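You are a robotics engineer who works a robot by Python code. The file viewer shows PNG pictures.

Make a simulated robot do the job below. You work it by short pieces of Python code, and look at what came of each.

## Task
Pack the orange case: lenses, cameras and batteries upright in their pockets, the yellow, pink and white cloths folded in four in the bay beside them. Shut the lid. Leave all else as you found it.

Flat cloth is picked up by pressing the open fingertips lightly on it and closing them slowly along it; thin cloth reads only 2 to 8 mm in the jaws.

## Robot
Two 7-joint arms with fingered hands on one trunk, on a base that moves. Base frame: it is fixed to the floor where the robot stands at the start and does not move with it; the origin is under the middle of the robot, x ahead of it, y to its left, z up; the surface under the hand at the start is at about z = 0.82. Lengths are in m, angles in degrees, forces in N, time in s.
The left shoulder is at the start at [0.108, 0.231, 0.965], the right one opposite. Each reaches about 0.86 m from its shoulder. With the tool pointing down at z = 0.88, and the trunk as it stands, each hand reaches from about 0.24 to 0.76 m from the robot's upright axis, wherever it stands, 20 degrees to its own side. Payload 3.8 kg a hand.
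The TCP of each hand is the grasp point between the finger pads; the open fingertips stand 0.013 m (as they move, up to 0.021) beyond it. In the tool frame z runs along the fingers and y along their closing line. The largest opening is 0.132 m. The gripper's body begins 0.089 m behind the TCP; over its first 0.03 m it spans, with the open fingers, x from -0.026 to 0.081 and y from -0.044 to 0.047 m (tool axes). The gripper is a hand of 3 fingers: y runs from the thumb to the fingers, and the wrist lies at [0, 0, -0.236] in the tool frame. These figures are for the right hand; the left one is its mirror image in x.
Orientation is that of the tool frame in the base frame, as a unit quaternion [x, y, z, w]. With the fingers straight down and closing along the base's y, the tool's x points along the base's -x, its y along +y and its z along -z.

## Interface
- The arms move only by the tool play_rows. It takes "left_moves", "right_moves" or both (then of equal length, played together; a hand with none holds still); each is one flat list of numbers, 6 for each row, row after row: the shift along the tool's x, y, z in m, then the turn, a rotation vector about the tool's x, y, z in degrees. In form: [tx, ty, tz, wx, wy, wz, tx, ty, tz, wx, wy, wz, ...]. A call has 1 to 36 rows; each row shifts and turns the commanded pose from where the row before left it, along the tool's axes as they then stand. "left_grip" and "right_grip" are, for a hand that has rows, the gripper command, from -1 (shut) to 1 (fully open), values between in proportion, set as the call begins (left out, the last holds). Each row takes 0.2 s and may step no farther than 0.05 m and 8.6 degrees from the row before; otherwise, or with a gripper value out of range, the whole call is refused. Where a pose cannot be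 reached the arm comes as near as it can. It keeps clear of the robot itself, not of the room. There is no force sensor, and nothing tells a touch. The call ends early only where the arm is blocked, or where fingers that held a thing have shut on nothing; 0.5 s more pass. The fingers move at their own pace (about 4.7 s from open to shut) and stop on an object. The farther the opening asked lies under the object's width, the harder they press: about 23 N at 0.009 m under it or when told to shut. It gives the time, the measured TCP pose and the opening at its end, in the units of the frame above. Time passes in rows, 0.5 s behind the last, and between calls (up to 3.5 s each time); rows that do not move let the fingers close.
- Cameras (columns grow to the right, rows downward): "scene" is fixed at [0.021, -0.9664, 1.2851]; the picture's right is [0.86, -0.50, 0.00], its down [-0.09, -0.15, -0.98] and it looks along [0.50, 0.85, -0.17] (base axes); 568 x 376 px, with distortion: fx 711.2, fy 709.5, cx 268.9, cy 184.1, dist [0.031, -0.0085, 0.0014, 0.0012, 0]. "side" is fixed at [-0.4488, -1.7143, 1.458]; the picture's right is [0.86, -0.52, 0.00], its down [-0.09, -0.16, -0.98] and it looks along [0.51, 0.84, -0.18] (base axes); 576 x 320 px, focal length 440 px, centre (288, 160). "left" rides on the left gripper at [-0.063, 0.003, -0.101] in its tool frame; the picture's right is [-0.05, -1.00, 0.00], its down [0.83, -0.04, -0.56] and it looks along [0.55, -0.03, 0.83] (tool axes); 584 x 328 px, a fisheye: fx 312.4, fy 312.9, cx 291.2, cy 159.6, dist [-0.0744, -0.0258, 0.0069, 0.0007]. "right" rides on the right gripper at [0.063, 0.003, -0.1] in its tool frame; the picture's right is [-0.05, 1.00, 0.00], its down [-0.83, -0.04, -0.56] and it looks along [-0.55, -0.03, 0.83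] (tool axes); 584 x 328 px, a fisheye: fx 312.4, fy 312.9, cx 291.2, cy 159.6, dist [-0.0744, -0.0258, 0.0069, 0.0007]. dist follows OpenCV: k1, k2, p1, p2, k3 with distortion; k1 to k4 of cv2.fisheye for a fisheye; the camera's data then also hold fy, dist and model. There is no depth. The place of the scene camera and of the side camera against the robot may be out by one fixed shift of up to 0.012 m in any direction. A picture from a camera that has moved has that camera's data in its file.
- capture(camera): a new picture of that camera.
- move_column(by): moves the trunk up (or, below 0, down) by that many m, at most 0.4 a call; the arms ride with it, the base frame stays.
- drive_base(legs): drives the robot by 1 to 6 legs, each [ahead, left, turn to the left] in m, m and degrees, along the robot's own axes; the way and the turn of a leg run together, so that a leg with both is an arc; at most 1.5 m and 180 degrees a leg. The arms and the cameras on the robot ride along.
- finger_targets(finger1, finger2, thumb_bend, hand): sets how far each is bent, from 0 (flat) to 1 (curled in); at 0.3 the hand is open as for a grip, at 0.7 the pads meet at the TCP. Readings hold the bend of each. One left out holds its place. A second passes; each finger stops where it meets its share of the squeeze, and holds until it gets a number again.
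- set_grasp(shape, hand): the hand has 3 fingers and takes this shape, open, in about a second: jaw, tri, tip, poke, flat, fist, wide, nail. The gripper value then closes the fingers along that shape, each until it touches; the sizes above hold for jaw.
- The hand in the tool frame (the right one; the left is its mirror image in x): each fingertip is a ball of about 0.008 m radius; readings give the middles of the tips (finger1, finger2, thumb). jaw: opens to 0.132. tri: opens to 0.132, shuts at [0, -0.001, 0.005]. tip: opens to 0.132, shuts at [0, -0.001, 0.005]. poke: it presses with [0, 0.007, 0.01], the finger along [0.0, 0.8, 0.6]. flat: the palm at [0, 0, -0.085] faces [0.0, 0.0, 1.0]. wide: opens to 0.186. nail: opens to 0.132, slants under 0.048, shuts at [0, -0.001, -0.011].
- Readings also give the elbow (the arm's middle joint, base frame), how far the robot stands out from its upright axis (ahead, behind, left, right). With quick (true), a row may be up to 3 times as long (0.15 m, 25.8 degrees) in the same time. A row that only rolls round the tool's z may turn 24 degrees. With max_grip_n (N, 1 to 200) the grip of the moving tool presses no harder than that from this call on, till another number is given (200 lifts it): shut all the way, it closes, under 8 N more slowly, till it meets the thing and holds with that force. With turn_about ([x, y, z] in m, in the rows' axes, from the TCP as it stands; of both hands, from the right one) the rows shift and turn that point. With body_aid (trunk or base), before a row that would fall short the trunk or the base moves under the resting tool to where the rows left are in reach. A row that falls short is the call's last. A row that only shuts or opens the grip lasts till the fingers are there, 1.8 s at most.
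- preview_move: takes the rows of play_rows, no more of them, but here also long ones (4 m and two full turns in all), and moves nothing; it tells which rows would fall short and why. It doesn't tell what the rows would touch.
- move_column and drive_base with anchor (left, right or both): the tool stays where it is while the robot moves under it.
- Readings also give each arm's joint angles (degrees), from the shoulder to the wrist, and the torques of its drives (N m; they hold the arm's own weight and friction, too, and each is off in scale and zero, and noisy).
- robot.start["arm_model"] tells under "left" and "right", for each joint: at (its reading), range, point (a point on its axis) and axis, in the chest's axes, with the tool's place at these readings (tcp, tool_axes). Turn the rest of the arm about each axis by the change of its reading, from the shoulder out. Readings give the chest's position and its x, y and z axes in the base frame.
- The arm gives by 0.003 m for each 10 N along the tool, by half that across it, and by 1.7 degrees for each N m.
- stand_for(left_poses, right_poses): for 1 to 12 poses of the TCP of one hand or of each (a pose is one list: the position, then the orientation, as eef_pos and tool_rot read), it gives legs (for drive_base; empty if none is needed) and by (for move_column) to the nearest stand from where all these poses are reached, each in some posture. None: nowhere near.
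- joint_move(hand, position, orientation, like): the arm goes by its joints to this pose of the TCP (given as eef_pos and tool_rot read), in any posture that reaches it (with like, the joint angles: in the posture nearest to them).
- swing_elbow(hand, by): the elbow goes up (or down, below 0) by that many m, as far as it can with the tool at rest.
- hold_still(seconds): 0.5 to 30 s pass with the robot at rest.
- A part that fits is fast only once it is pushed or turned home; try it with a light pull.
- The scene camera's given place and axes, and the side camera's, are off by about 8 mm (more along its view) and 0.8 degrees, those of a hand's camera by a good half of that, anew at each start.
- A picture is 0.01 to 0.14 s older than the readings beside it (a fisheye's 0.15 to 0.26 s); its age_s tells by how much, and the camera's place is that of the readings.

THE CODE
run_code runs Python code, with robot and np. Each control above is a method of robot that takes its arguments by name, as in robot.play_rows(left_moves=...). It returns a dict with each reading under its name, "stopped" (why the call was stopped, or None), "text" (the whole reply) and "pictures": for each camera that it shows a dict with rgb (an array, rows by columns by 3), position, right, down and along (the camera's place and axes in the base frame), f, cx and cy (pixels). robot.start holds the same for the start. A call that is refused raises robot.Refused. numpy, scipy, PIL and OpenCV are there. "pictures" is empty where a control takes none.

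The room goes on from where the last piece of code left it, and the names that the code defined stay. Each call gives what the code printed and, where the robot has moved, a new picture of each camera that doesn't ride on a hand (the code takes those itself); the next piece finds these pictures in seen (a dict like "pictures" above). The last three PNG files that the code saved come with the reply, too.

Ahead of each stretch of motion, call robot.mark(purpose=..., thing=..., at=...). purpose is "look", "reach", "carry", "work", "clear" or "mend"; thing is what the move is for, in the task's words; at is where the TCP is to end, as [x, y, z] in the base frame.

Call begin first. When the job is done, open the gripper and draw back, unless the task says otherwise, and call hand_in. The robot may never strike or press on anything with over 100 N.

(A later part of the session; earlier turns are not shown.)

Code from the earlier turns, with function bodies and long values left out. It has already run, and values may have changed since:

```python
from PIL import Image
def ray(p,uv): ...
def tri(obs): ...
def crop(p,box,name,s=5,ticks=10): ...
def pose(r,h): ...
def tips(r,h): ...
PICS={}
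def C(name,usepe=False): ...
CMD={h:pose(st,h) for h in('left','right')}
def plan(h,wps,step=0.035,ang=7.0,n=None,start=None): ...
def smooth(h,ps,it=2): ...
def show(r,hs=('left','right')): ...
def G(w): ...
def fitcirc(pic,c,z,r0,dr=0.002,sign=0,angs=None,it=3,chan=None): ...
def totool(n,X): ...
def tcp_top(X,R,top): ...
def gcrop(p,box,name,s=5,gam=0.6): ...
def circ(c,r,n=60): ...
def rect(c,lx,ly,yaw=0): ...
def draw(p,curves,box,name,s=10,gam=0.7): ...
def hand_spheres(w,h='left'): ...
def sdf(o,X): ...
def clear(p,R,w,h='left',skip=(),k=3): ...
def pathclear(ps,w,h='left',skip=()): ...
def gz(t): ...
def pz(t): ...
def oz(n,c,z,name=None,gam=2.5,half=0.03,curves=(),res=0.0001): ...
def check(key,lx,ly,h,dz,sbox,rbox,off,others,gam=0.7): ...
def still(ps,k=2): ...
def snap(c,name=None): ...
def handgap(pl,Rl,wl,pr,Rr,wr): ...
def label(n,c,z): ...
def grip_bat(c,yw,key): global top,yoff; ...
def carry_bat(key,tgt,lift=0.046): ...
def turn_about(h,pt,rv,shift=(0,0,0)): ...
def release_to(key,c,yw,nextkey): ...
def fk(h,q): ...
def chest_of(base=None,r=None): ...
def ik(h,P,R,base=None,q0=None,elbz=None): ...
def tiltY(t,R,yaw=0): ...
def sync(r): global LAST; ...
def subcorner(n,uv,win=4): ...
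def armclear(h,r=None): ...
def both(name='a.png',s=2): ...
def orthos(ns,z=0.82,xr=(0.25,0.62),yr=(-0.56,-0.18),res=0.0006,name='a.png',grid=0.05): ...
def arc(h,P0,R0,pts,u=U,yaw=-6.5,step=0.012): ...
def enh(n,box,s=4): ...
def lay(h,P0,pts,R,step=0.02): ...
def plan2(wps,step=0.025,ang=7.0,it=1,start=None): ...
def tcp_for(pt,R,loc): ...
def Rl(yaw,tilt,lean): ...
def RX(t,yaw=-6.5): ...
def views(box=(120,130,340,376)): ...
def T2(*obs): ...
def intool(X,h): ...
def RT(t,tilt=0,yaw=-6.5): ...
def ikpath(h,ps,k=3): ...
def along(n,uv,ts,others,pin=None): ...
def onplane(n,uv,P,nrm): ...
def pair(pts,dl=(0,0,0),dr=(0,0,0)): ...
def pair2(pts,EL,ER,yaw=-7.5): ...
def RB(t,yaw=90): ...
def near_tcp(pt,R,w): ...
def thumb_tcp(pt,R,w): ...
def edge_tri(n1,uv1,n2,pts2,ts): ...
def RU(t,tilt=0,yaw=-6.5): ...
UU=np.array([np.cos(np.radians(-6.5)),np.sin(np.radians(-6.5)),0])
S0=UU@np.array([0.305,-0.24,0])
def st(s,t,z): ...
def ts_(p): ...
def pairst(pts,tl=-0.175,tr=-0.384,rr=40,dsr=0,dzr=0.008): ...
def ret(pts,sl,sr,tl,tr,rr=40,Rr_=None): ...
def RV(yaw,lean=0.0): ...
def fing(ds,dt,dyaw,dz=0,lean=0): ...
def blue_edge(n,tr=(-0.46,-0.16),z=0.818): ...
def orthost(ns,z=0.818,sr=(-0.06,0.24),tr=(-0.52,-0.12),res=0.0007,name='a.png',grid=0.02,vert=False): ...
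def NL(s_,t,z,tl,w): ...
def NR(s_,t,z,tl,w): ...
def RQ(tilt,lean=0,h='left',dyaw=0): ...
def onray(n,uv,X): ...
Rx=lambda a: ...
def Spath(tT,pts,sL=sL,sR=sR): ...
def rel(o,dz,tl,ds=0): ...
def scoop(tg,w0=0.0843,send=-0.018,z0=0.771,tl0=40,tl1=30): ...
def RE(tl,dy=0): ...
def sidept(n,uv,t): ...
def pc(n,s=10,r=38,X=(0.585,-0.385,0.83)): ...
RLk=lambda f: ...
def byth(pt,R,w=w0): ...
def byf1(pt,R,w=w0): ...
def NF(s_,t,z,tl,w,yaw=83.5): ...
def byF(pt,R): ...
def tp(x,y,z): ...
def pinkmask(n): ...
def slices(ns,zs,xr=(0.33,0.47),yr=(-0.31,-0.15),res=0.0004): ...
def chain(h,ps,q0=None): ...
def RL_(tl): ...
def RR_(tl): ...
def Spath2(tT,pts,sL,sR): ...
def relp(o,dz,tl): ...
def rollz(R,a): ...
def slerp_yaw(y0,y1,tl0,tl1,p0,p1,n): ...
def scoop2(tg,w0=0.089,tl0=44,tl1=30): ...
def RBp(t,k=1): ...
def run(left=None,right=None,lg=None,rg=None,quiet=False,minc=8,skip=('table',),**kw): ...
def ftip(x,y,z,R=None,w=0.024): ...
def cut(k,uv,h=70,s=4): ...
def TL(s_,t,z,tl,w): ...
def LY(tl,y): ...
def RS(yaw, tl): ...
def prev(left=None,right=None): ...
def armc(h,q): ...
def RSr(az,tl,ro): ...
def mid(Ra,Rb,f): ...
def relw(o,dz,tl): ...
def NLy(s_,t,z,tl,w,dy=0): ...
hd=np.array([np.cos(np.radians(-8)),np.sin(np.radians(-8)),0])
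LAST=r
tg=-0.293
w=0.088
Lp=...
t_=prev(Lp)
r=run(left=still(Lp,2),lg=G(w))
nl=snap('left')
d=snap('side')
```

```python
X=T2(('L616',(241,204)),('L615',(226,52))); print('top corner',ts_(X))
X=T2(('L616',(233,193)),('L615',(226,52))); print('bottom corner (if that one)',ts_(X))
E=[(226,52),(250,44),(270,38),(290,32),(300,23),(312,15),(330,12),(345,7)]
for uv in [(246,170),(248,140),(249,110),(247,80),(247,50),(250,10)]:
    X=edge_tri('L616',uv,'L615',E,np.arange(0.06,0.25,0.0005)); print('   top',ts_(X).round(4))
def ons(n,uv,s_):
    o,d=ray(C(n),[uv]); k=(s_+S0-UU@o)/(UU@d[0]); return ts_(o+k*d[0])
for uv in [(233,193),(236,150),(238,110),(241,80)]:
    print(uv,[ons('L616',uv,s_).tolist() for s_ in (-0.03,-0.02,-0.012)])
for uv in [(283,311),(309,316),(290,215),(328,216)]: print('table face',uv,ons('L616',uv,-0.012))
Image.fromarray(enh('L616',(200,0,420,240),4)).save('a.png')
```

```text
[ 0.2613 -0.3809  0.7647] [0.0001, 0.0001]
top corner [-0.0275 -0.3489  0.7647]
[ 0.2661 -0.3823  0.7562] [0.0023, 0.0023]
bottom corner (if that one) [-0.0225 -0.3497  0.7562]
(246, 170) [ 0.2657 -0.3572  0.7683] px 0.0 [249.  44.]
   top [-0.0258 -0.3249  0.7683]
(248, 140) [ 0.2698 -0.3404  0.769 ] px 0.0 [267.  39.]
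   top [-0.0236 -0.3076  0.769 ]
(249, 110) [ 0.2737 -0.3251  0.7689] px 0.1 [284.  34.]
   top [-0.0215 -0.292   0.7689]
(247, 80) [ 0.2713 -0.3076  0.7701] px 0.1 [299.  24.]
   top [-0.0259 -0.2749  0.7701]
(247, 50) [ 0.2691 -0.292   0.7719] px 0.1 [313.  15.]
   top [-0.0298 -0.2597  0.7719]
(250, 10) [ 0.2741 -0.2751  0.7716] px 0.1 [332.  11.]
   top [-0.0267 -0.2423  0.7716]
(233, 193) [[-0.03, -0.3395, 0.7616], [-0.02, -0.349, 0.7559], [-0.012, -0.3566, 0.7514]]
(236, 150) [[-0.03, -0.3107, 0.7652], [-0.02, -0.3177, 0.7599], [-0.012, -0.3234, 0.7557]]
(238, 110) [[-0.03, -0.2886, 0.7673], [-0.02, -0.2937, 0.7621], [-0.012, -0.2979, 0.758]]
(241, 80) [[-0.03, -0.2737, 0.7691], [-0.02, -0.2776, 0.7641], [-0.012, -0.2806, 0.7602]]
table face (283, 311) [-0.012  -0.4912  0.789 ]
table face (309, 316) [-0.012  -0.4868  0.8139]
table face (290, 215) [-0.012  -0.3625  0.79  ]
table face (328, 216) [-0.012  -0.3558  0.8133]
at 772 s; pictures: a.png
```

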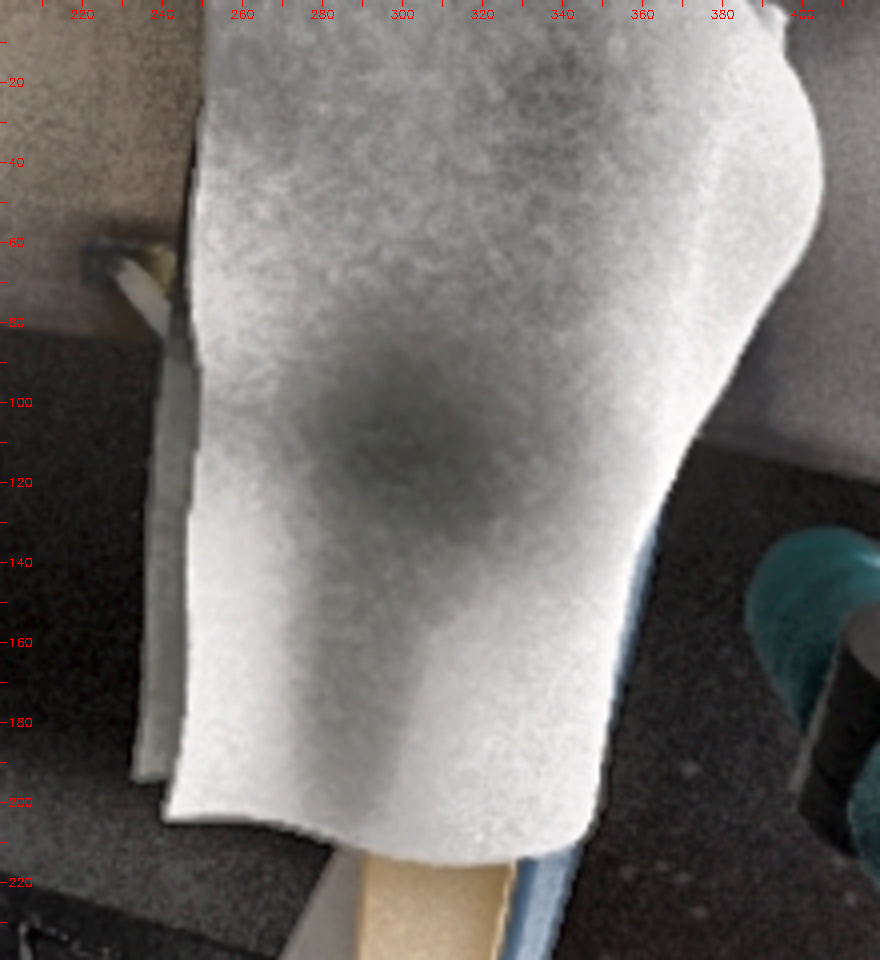

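```python
Image.fromarray(enh('L616',(230,190,340,328),7)).save('a.png')
for uv in [(264,268),(265,247),(283,217)]:
    X=T2(('L616',uv),('Davg',(293.5,283.5))); print(uv,ts_(X))
for uv in [(265,247),(283,217),(264,268)]:
    print(uv,[ons('L616',uv,s_).tolist() for s_ in (0.01,0.02,0.035)])
```

```text
[ 0.296  -0.5127  0.7595] [0.0017, 0.0017]
(264, 268) [ 0.0219 -0.4759  0.7595]
[ 0.3079 -0.4967  0.7533] [0.0019, 0.0019]
(265, 247) [ 0.0319 -0.4586  0.7533]
[ 0.3254 -0.4763  0.7531] [0.0143, 0.0143]
(283, 217) [ 0.047  -0.4364  0.7531]
(265, 247) [[0.01, -0.4288, 0.7641], [0.02, -0.4416, 0.7601], [0.035, -0.4608, 0.7541]]
(283, 217) [[0.01, -0.3882, 0.7787], [0.02, -0.3984, 0.7756], [0.035, -0.4138, 0.771]]
(264, 268) [[0.01, -0.46, 0.7626], [0.02, -0.4748, 0.7585], [0.035, -0.497, 0.7523]]
at 772 s; pictures: a.png
```

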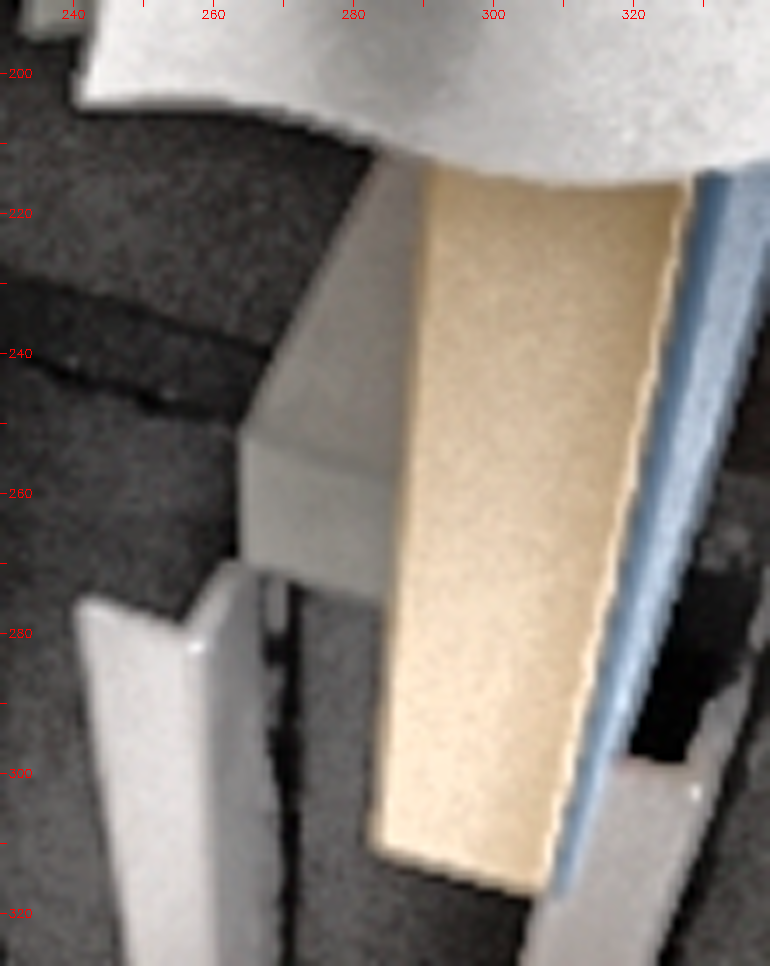

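```python
w=0.093
L1=plan('left',[NL(-0.04,tg,0.741,74,w)+(0.02,),NL(0.010,tg,0.741,75,w)+(0.017,)],ang=7)
seq=[(0.009,0.749),(0.002,0.753),(-0.006,0.757),(-0.013,0.761),(-0.019,0.766),(-0.022,0.770)]
L2=[NL(s_,tg,z,75-0.6*i,max(0.064,0.091-0.0056*(i+.5))) for i,(s_,z) in enumerate(seq)]
print(pathclear(L1,w,'left'),[clear(p,R,max(0.064,0.091-0.0056*(i+.5)),'left')[0] for i,(p,R) in enumerate(L2)])
t_=prev(L1+L2); print(t_[:200]); assert t_.startswith('every row')
r=run(left=L1,lg=G(w))
print([ts_(p).round(4) for p in tips(LAST,'left')])
nl=snap('left'); d=snap('side'); Image.fromarray(crop(PICS[d],(215,215,310,300),None,10)).save('b.png')
Image.fromarray(crop(PICS[nl],(0,0,584,328),None,2)).save('a.png')
```

```text
[('table', 20.2), ('tray', 138.3), ('chest', 220.9), ('wallF', 250.0)] [('table', 23.9), ('table', 22.2), ('table', 20.6), ('table', 19.0), ('table', 18.4), ('table', 20.5)]
every row is in reach
left fingertips at the last pose, as now bent (base frame): [[0.271, -0.314, 0.759], [0.268, -0.337, 0.759], [0.3, -0.329, 0.859]]
left pos [ 0.3143 -0.3301  0.7949] err mm [ 0.2  0.6 -0. ] deg 0.3 w 0.0915 bend [0.42, 0.42, 0.43] elb [0.1848, -0.2081, 1.122] q [128.8, 1.5, -134.0, 107.6, 34.9, -97.4, -18.0]
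t 773.6 stopped None chest [-0.1528, -0.241, 1.0909] base [-0.19, -0.2332, -7.7]
[array([ 0.0112, -0.2799,  0.7414]), array([ 0.0107, -0.3042,  0.7418]), array([ 0.0372, -0.2929,  0.8469])]
pic L618
pic D619
at 774 s; pictures: scene, side, b.png, a.png
```

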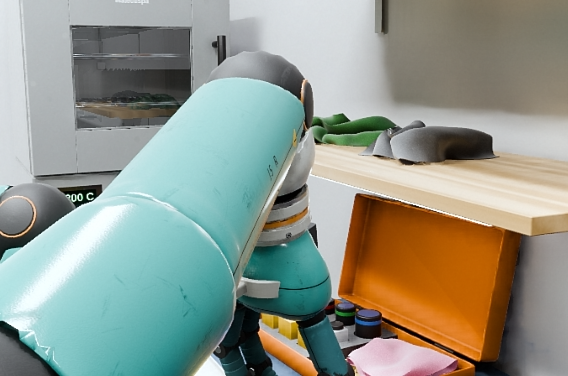

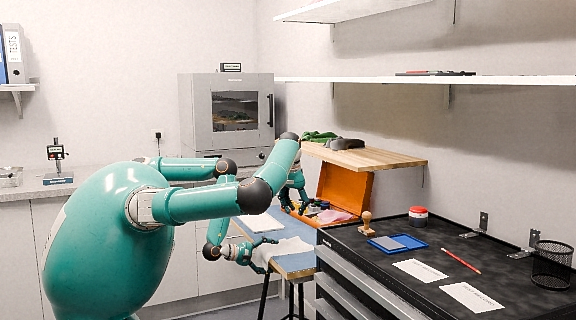

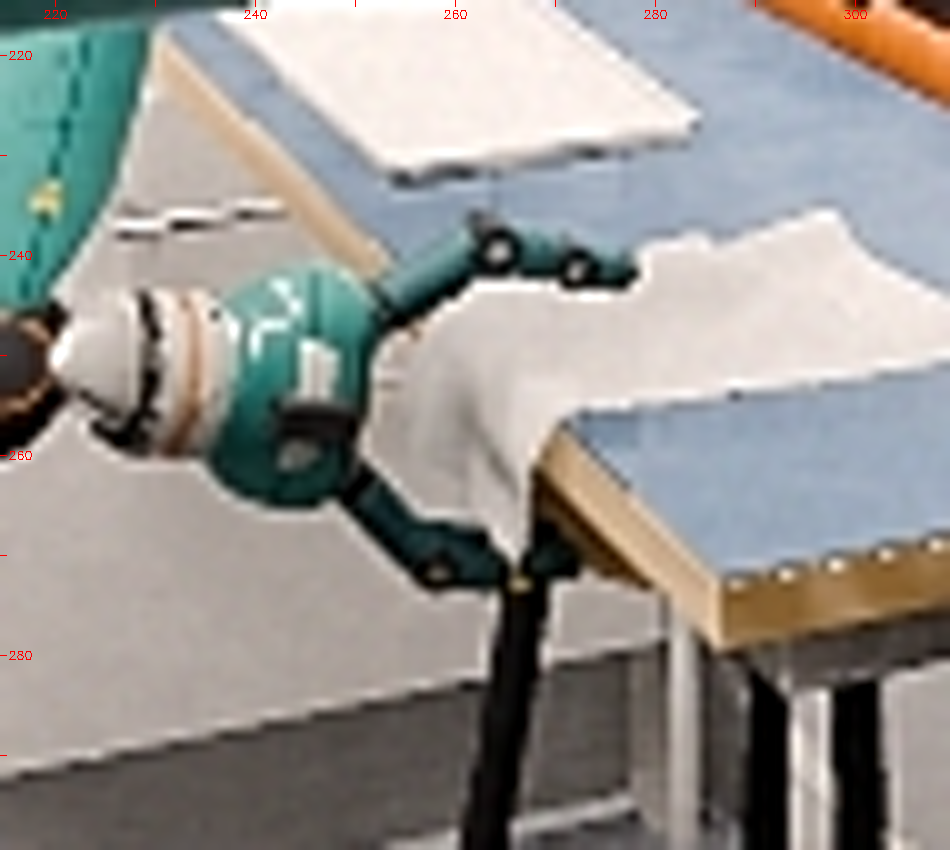

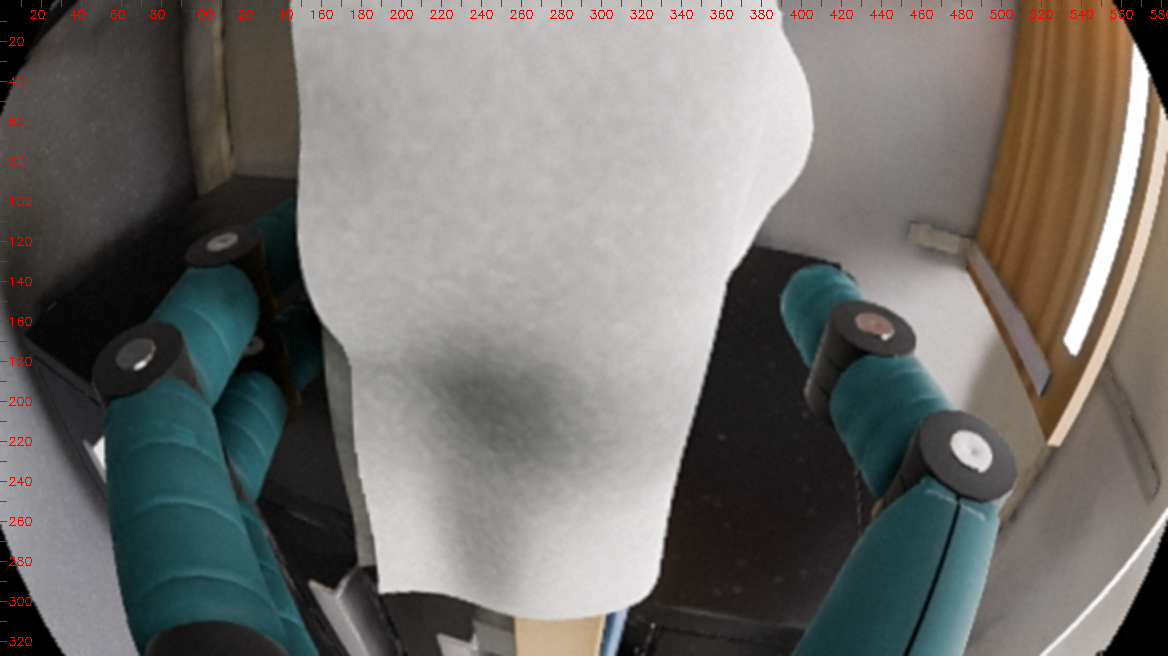

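```python
X=T2(('L616',(233,193)),('L618',(178,283))); print('bottom corner',ts_(X))
X=T2(('L616',(241,204)),('L618',(188,296))); print('top corner',ts_(X))
Eb=[(233,193),(235,170),(236,150),(237,130),(238,110),(241,80),(245,55)]
for uv in [(173,245),(168,215),(164,190),(161,165)]:
    X=edge_tri('L618',uv,'L616',Eb,np.arange(0.05,0.2,0.0005)); print('   bot',ts_(X).round(4))
Et=[(241,204),(246,170),(248,140),(249,110),(247,80),(247,50),(250,10)]
for uv in [(183,250),(176,200),(168,168),(153,145),(148,100)]:
    X=edge_tri('L618',uv,'L616',Et,np.arange(0.04,0.2,0.0005)); print('   top',ts_(X).round(4))
```

```text
[ 0.2669 -0.3799  0.7574] [0.0003, 0.0003]
bottom corner [-0.022  -0.3472  0.7574]
[ 0.2638 -0.3839  0.7633] [0.0, 0.0]
top corner [-0.0246 -0.3516  0.7633]
(173, 245) [ 0.2762 -0.3614  0.7565] px 0.0 [236. 159.]
   bot [-0.0149 -0.3278  0.7565]
(168, 215) [ 0.2799 -0.3451  0.7574] px 0.0 [237. 133.]
   bot [-0.0131 -0.3112  0.7574]
(164, 190) [ 0.2822 -0.3332  0.758 ] px 0.0 [238. 112.]
   bot [-0.0121 -0.2991  0.758 ]
(161, 165) [ 0.2837 -0.3219  0.7592] px 0.0 [240.  93.]
   bot [-0.0119 -0.2878  0.7592]
(183, 250) [ 0.2716 -0.3536  0.7664] px 0.0 [247. 157.]
   top [-0.0203 -0.3206  0.7664]
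(176, 200) [ 0.2785 -0.332   0.7661] px 0.0 [249. 116.]
   top [-0.016  -0.2983  0.7661]
(168, 168) [ 0.2802 -0.3187  0.7656] px 0.1 [248.  92.]
   top [-0.0158 -0.285   0.7656]
(153, 145) [ 0.2726 -0.3029  0.7698] px 0.1 [247.  70.]
   top [-0.0251 -0.2701  0.7698]
(148, 100) [ 0.2758 -0.2907  0.7691] px 0.1 [248.  42.]
   top [-0.0232 -0.2577  0.7691]
at 774 s; pictures: none, as the robot has not moved
```

```python
r=run(left=still(L2,1),lg=G(0.064))
print([ts_(p).round(4) for p in tips(LAST,'left')])
nl=snap('left'); d=snap('side'); Image.fromarray(crop(PICS[d],(215,215,310,300),None,10)).save('b.png')
Image.fromarray(crop(PICS[nl],(0,0,584,328),None,2)).save('a.png')
```

```text
left pos [ 0.2803 -0.3264  0.8098] err mm [-0.3  0.5  0.2] deg 0.3 w 0.0628 bend [0.51, 0.51, 0.51] elb [0.183, -0.2081, 1.1369] q [131.1, 2.5, -129.5, 114.7, 37.9, -100.5, -17.3]
t 775.1 stopped None chest [-0.153, -0.2409, 1.0909] base [-0.19, -0.2332, -7.7]
[array([-0.022, -0.281,  0.771]), array([-0.0214, -0.3049,  0.771 ]), array([ 0.0014, -0.2914,  0.8468])]
pic L620
pic D621
at 775 s; pictures: scene, side, b.png, a.png
```

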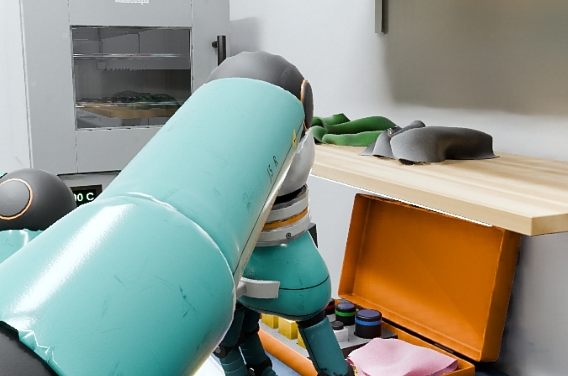

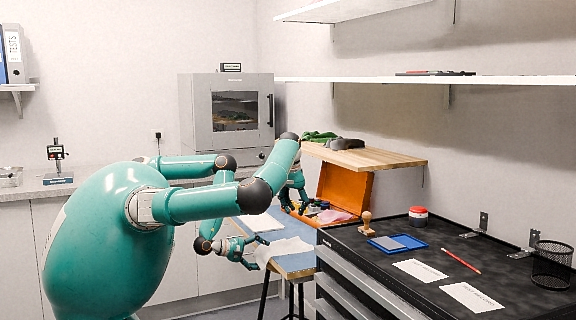

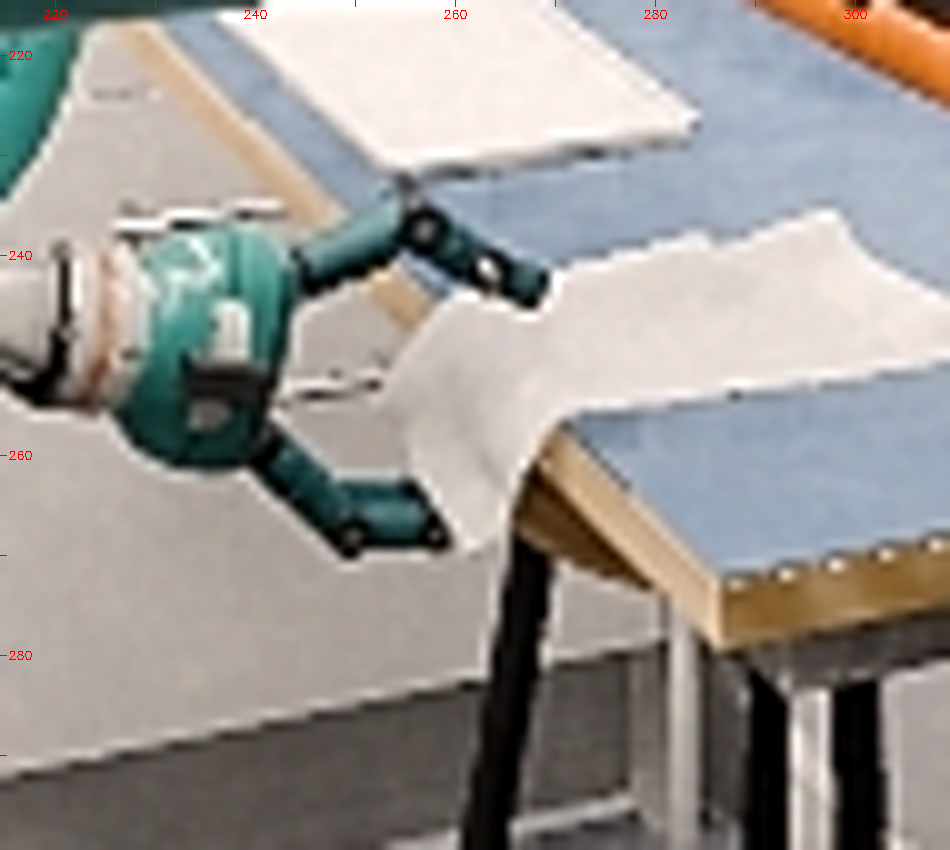

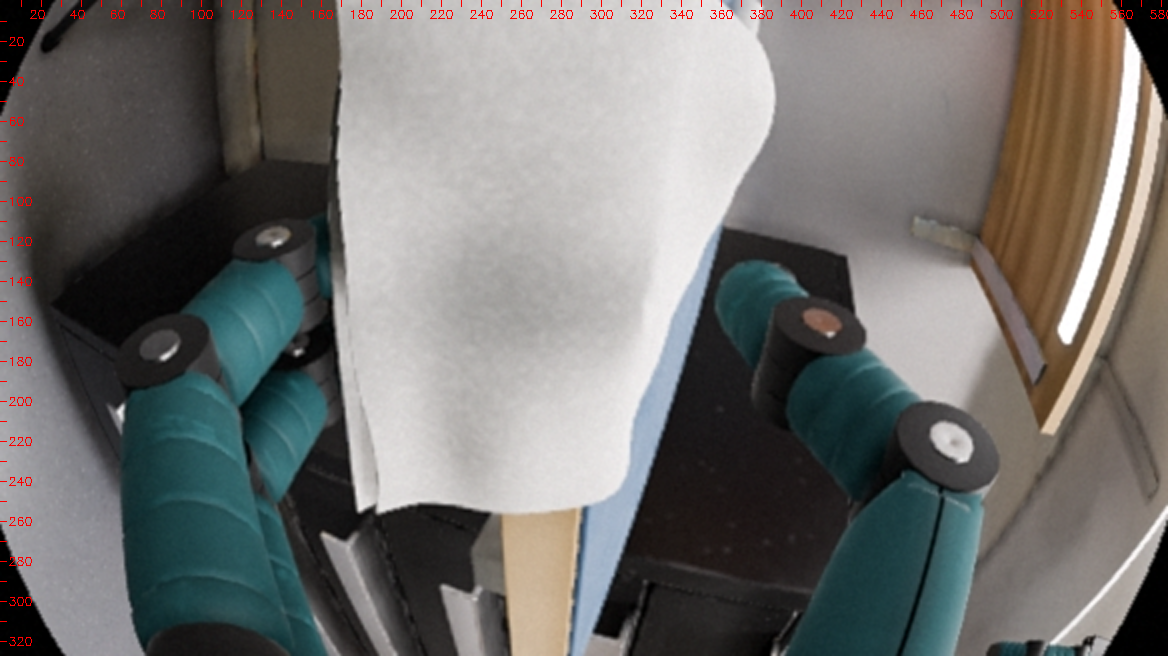

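```python
seq=[(-0.025,0.775),(-0.028,0.780),(-0.0305,0.7855),(-0.0325,0.791),(-0.034,0.7965),(-0.0355,0.802),(-0.0365,0.807),(-0.037,0.812),(-0.0375,0.816),(-0.0375,0.8195),(-0.0375,0.822),(-0.0375,0.824)]
L3=[NL(s_,tg,z,72-22*(i+1)/12,max(0.0,0.063-0.0056*(i+.5))) for i,(s_,z) in enumerate(seq)]
print([clear(p,R,max(0,0.063-0.0056*(i+.5)),'left')[0][1] for i,(p,R) in enumerate(L3)])
t_=prev(L3); print(t_[:100]); assert t_.startswith('every row')
r=run(left=still(L3,2),lg=-1)
print([ts_(p).round(4) for p in tips(LAST,'left')],r['left_fingertips'])
nl=snap('left'); d=snap('side'); Image.fromarray(crop(PICS[d],(215,205,310,290),None,10)).save('b.png')
Image.fromarray(crop(PICS[nl],(120,0,520,328),None,3)).save('a.png')
```

```text
[21.3, 20.8, 21.1, 21.7, 22.4, 23.6, 24.6, 25.8, 26.7, 27.4, 28.2, 29.2]
every row is in reach
left fingertips at the last pose, as now bent (base frame): [[0.239, -0.31, 0.
left pos [ 0.2591 -0.3244  0.8334] err mm [0.1 0.  0.1] deg 0.4 w 0.0 bend [0.7, 0.7, 0.7] elb [0.2011, -0.149, 1.208] q [137.4, 17.1, -118.0, 122.4, 49.4, -81.8, -30.8]
t 778.6 stopped None chest [-0.1539, -0.2411, 1.095] base [-0.19, -0.2332, -7.7]
[array([-0.035 , -0.2812,  0.8253]), array([-0.0349, -0.3057,  0.8247]), array([-0.029 , -0.2931,  0.8352])] [[-0.0118, 0.0056, 0.006], [0.0127, 0.0059, 0.0064], [0.0001, -0.0059, 0.0043]]
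pic L622
pic D623
at 779 s; pictures: scene, side, b.png, a.png
```

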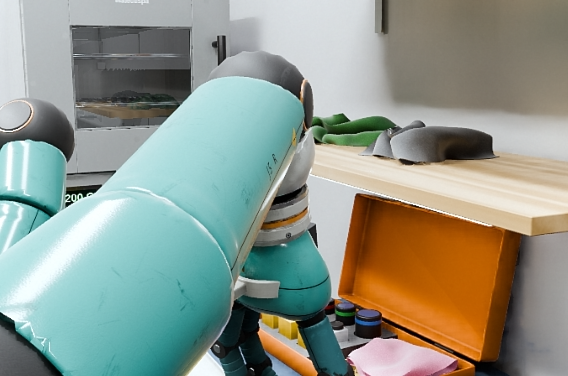

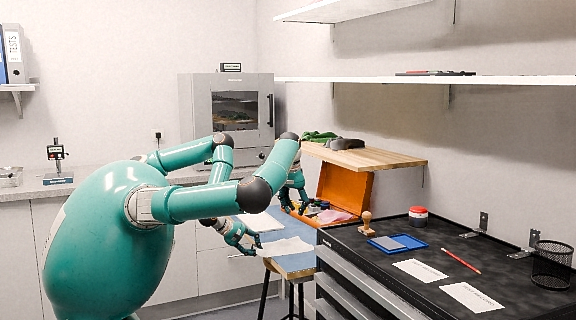

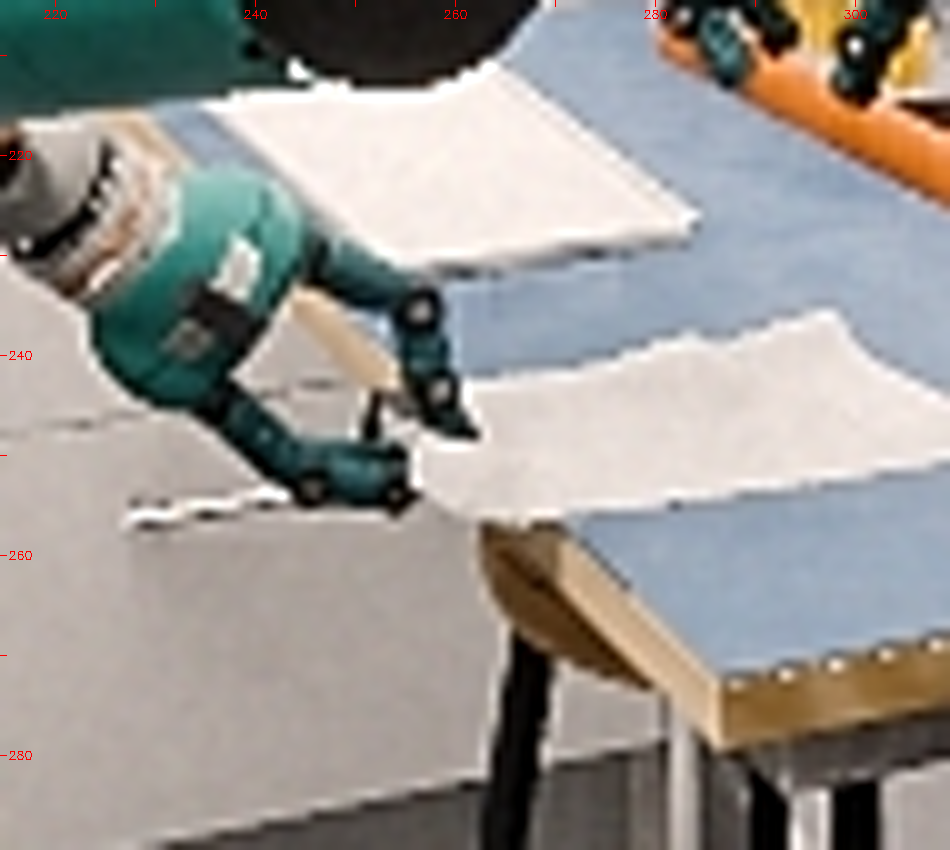

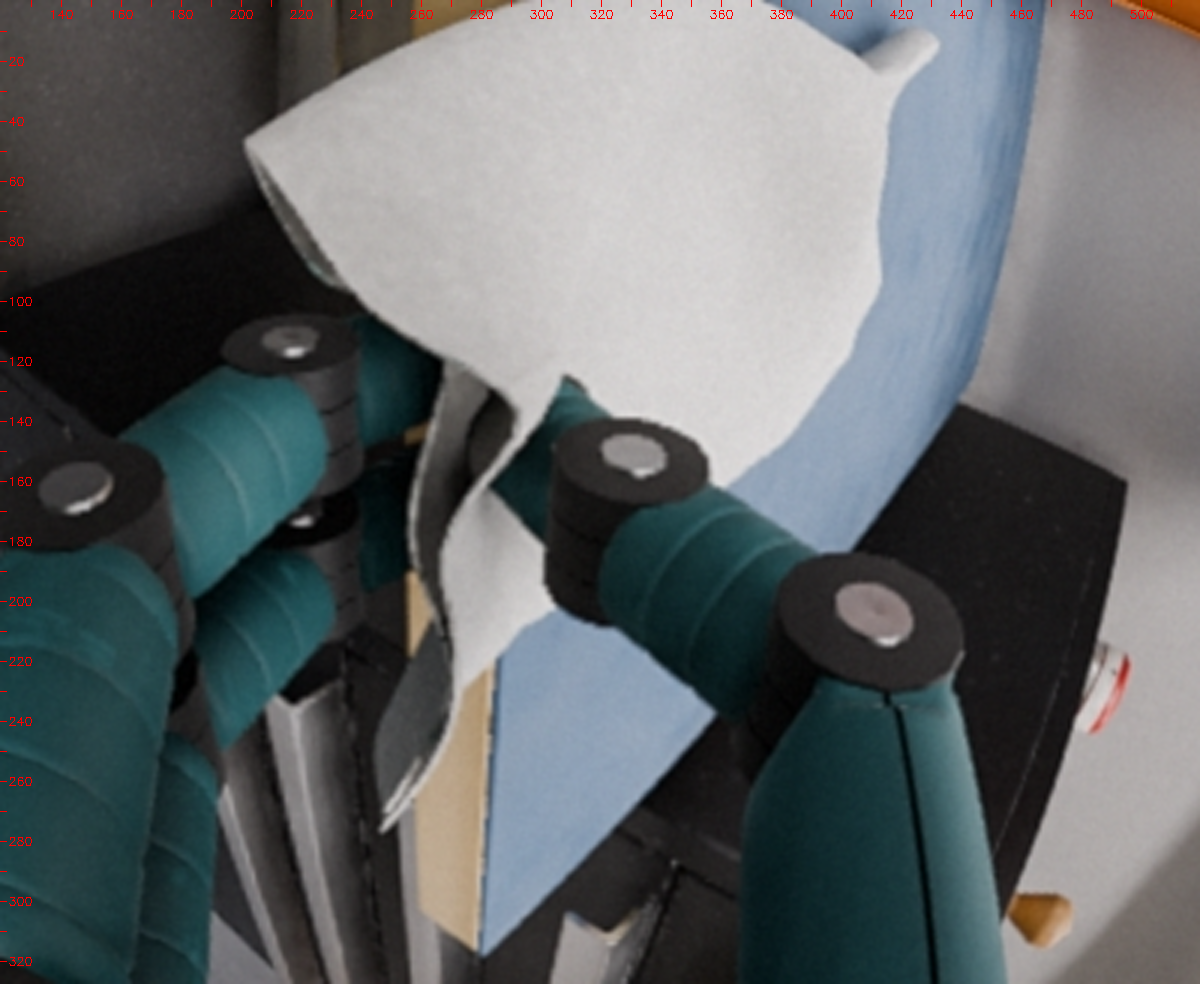

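```python
wps=[(st(-0.02,tg,0.872),RE(42),0.016),(st(-0.003,tg,0.935),RE(32),0.025),(st(0.028,tg,0.995),RE(24),0.025),(st(0.065,tg,1.042),RE(21,1),0.025),(st(0.088,tg+0.004,1.07),RE(22,2),0.018)]
Lp=smooth('left',plan('left',wps),1)
print(len(Lp),pathclear(Lp,0,'left'),min(handgap(p,R,0,*CMD['right'],0.024) for p,R in Lp))
t_=prev(Lp); print(t_[:100]); assert t_.startswith('every row')
robot.mark(purpose='carry',thing='white cloth',at=[0.74,-0.185,0.95])
r=run(left=Lp,lg=-1)
nl,nr=both(); d=snap('side'); Image.fromarray(crop(PICS[d],(245,165,340,265),None,9)).save('b.png')
```

```text
15 [('table', 33.1), ('shelf', 133.1), ('tray', 177.0), ('chest', 216.4)] 0.08842050913339226
every row is in reach
left fingertips at the last pose, as now bent (base frame): [[0.38, -0.322, 1.
left pos [ 0.3821 -0.3339  1.0701] err mm [-0.7  0.6  0.1] deg 0.2 w 0.0 bend [0.7, 0.71, 0.7] elb [0.1859, -0.0462, 1.2952] q [148.9, 38.4, -99.4, 79.3, 107.2, -77.5, -108.3]
t 782.1 stopped None chest [-0.1527, -0.241, 1.0914] base [-0.19, -0.2332, -7.7]
pic L624
pic R625
pic D626
at 783 s; pictures: scene, side, a.png, b.png
```

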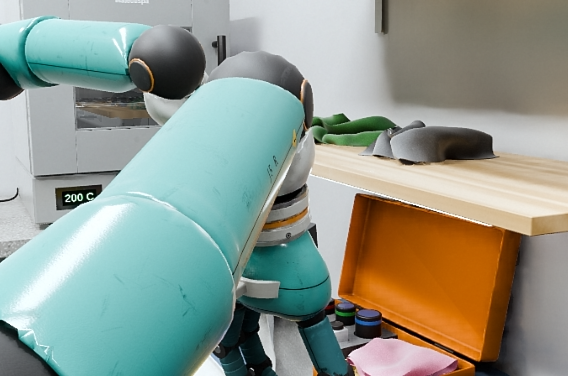

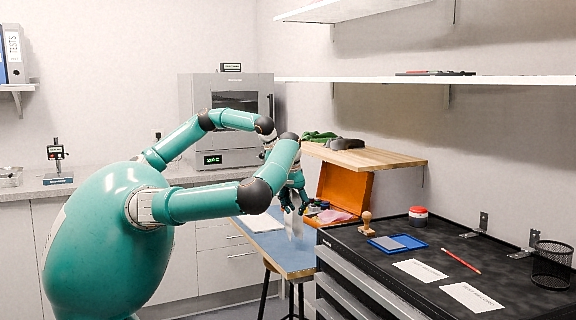

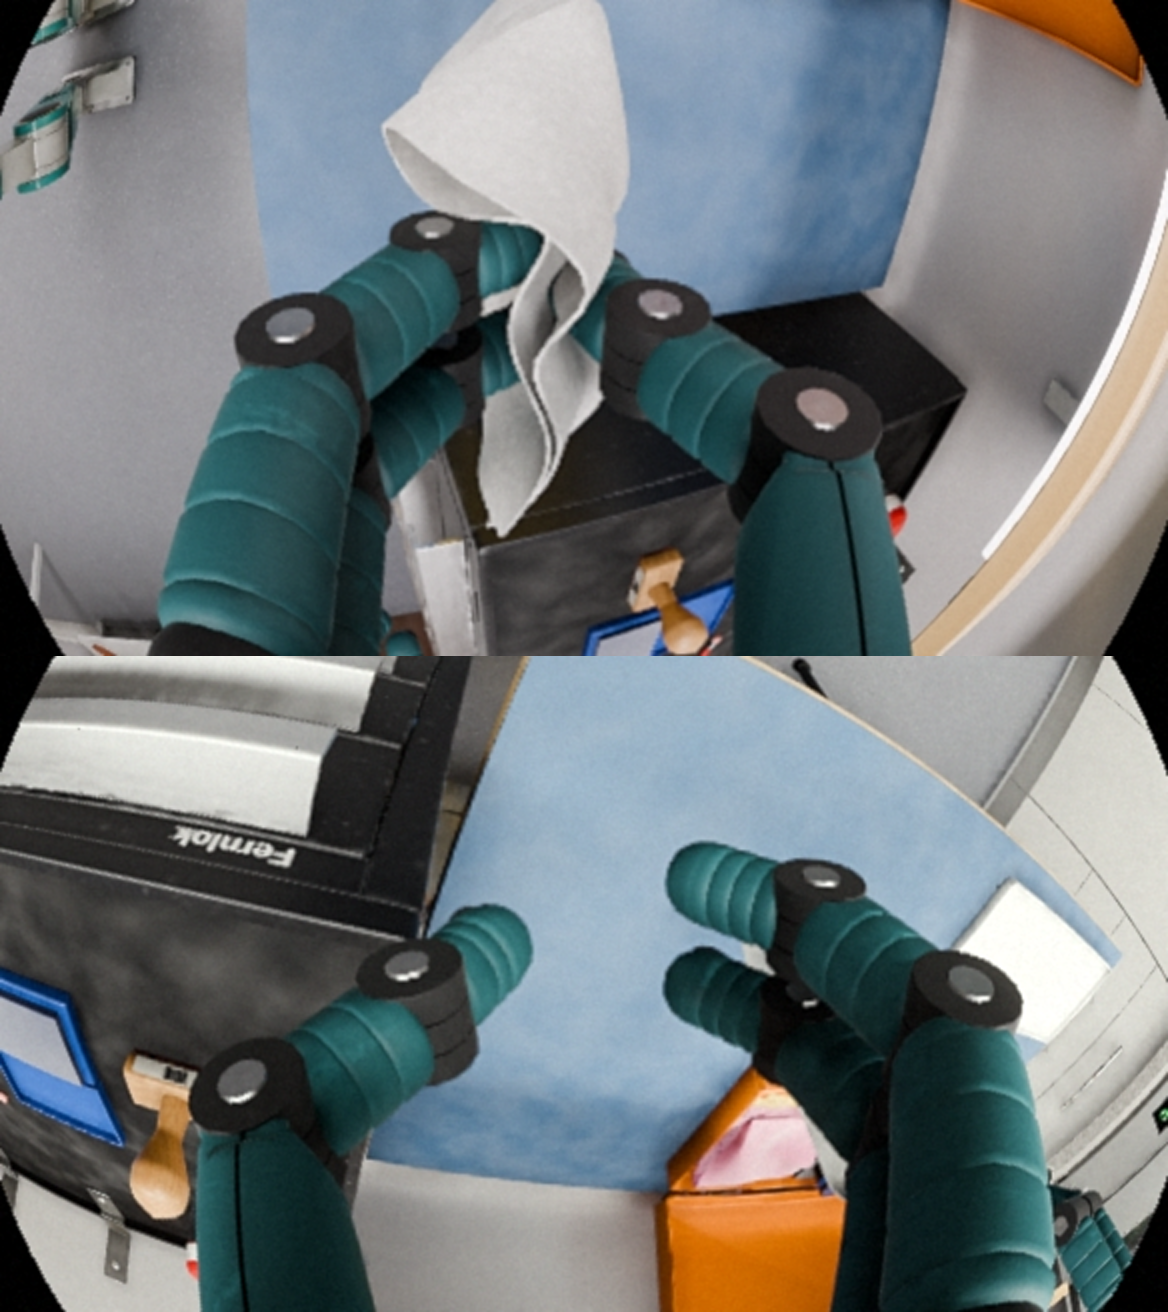

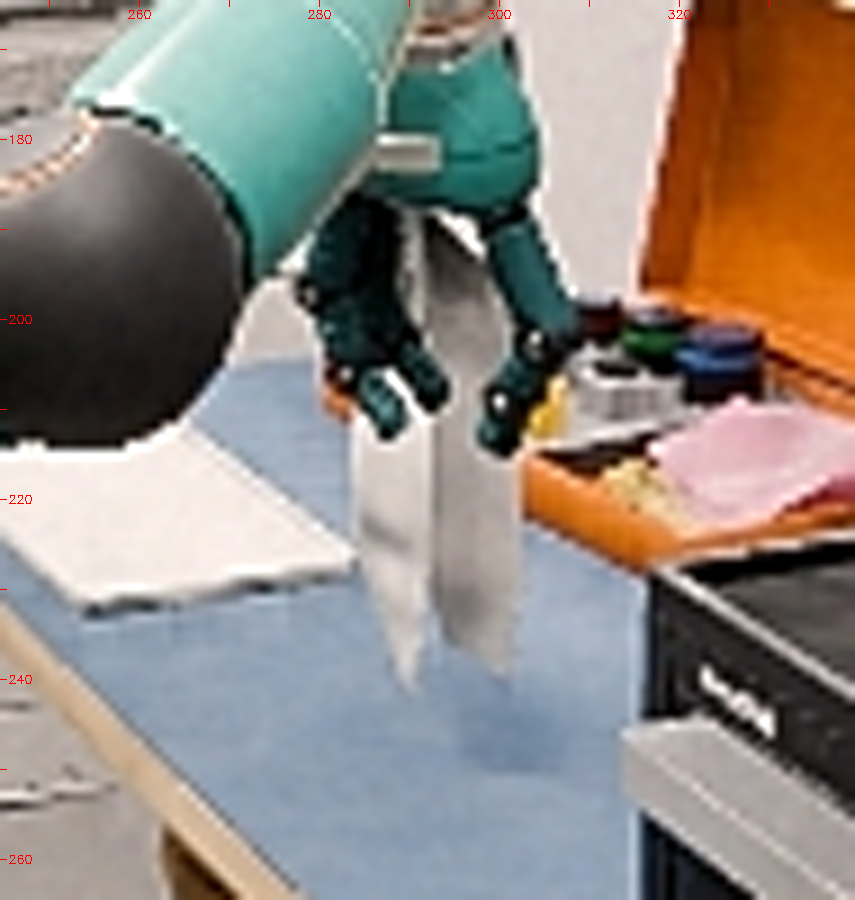

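```python
ims=[PICS[snap('side')]['rgb'].astype(float) for _ in range(5)]
q=dict(PICS['D626']); q['rgb']=np.mean(ims,0); PICS['Davg']=q
Image.fromarray(np.hstack([enh('Davg',(270,180,320,255),12),crop(PICS['D539'],(275,165,325,240),None,12)])).save('a.png')
Image.fromarray(np.hstack([enh('L624',(170,0,340,290),3),crop(PICS['L537'],(150,0,350,290),None,3)])).save('b.png')
s=snap('scene'); Image.fromarray(crop(PICS[s],(200,280,360,376),None,6)).save('c.png')
```

```text
pic D627
pic D628
pic D629
pic D630
pic D631
pic S632
at 784 s; pictures: a.png, b.png, c.png
```

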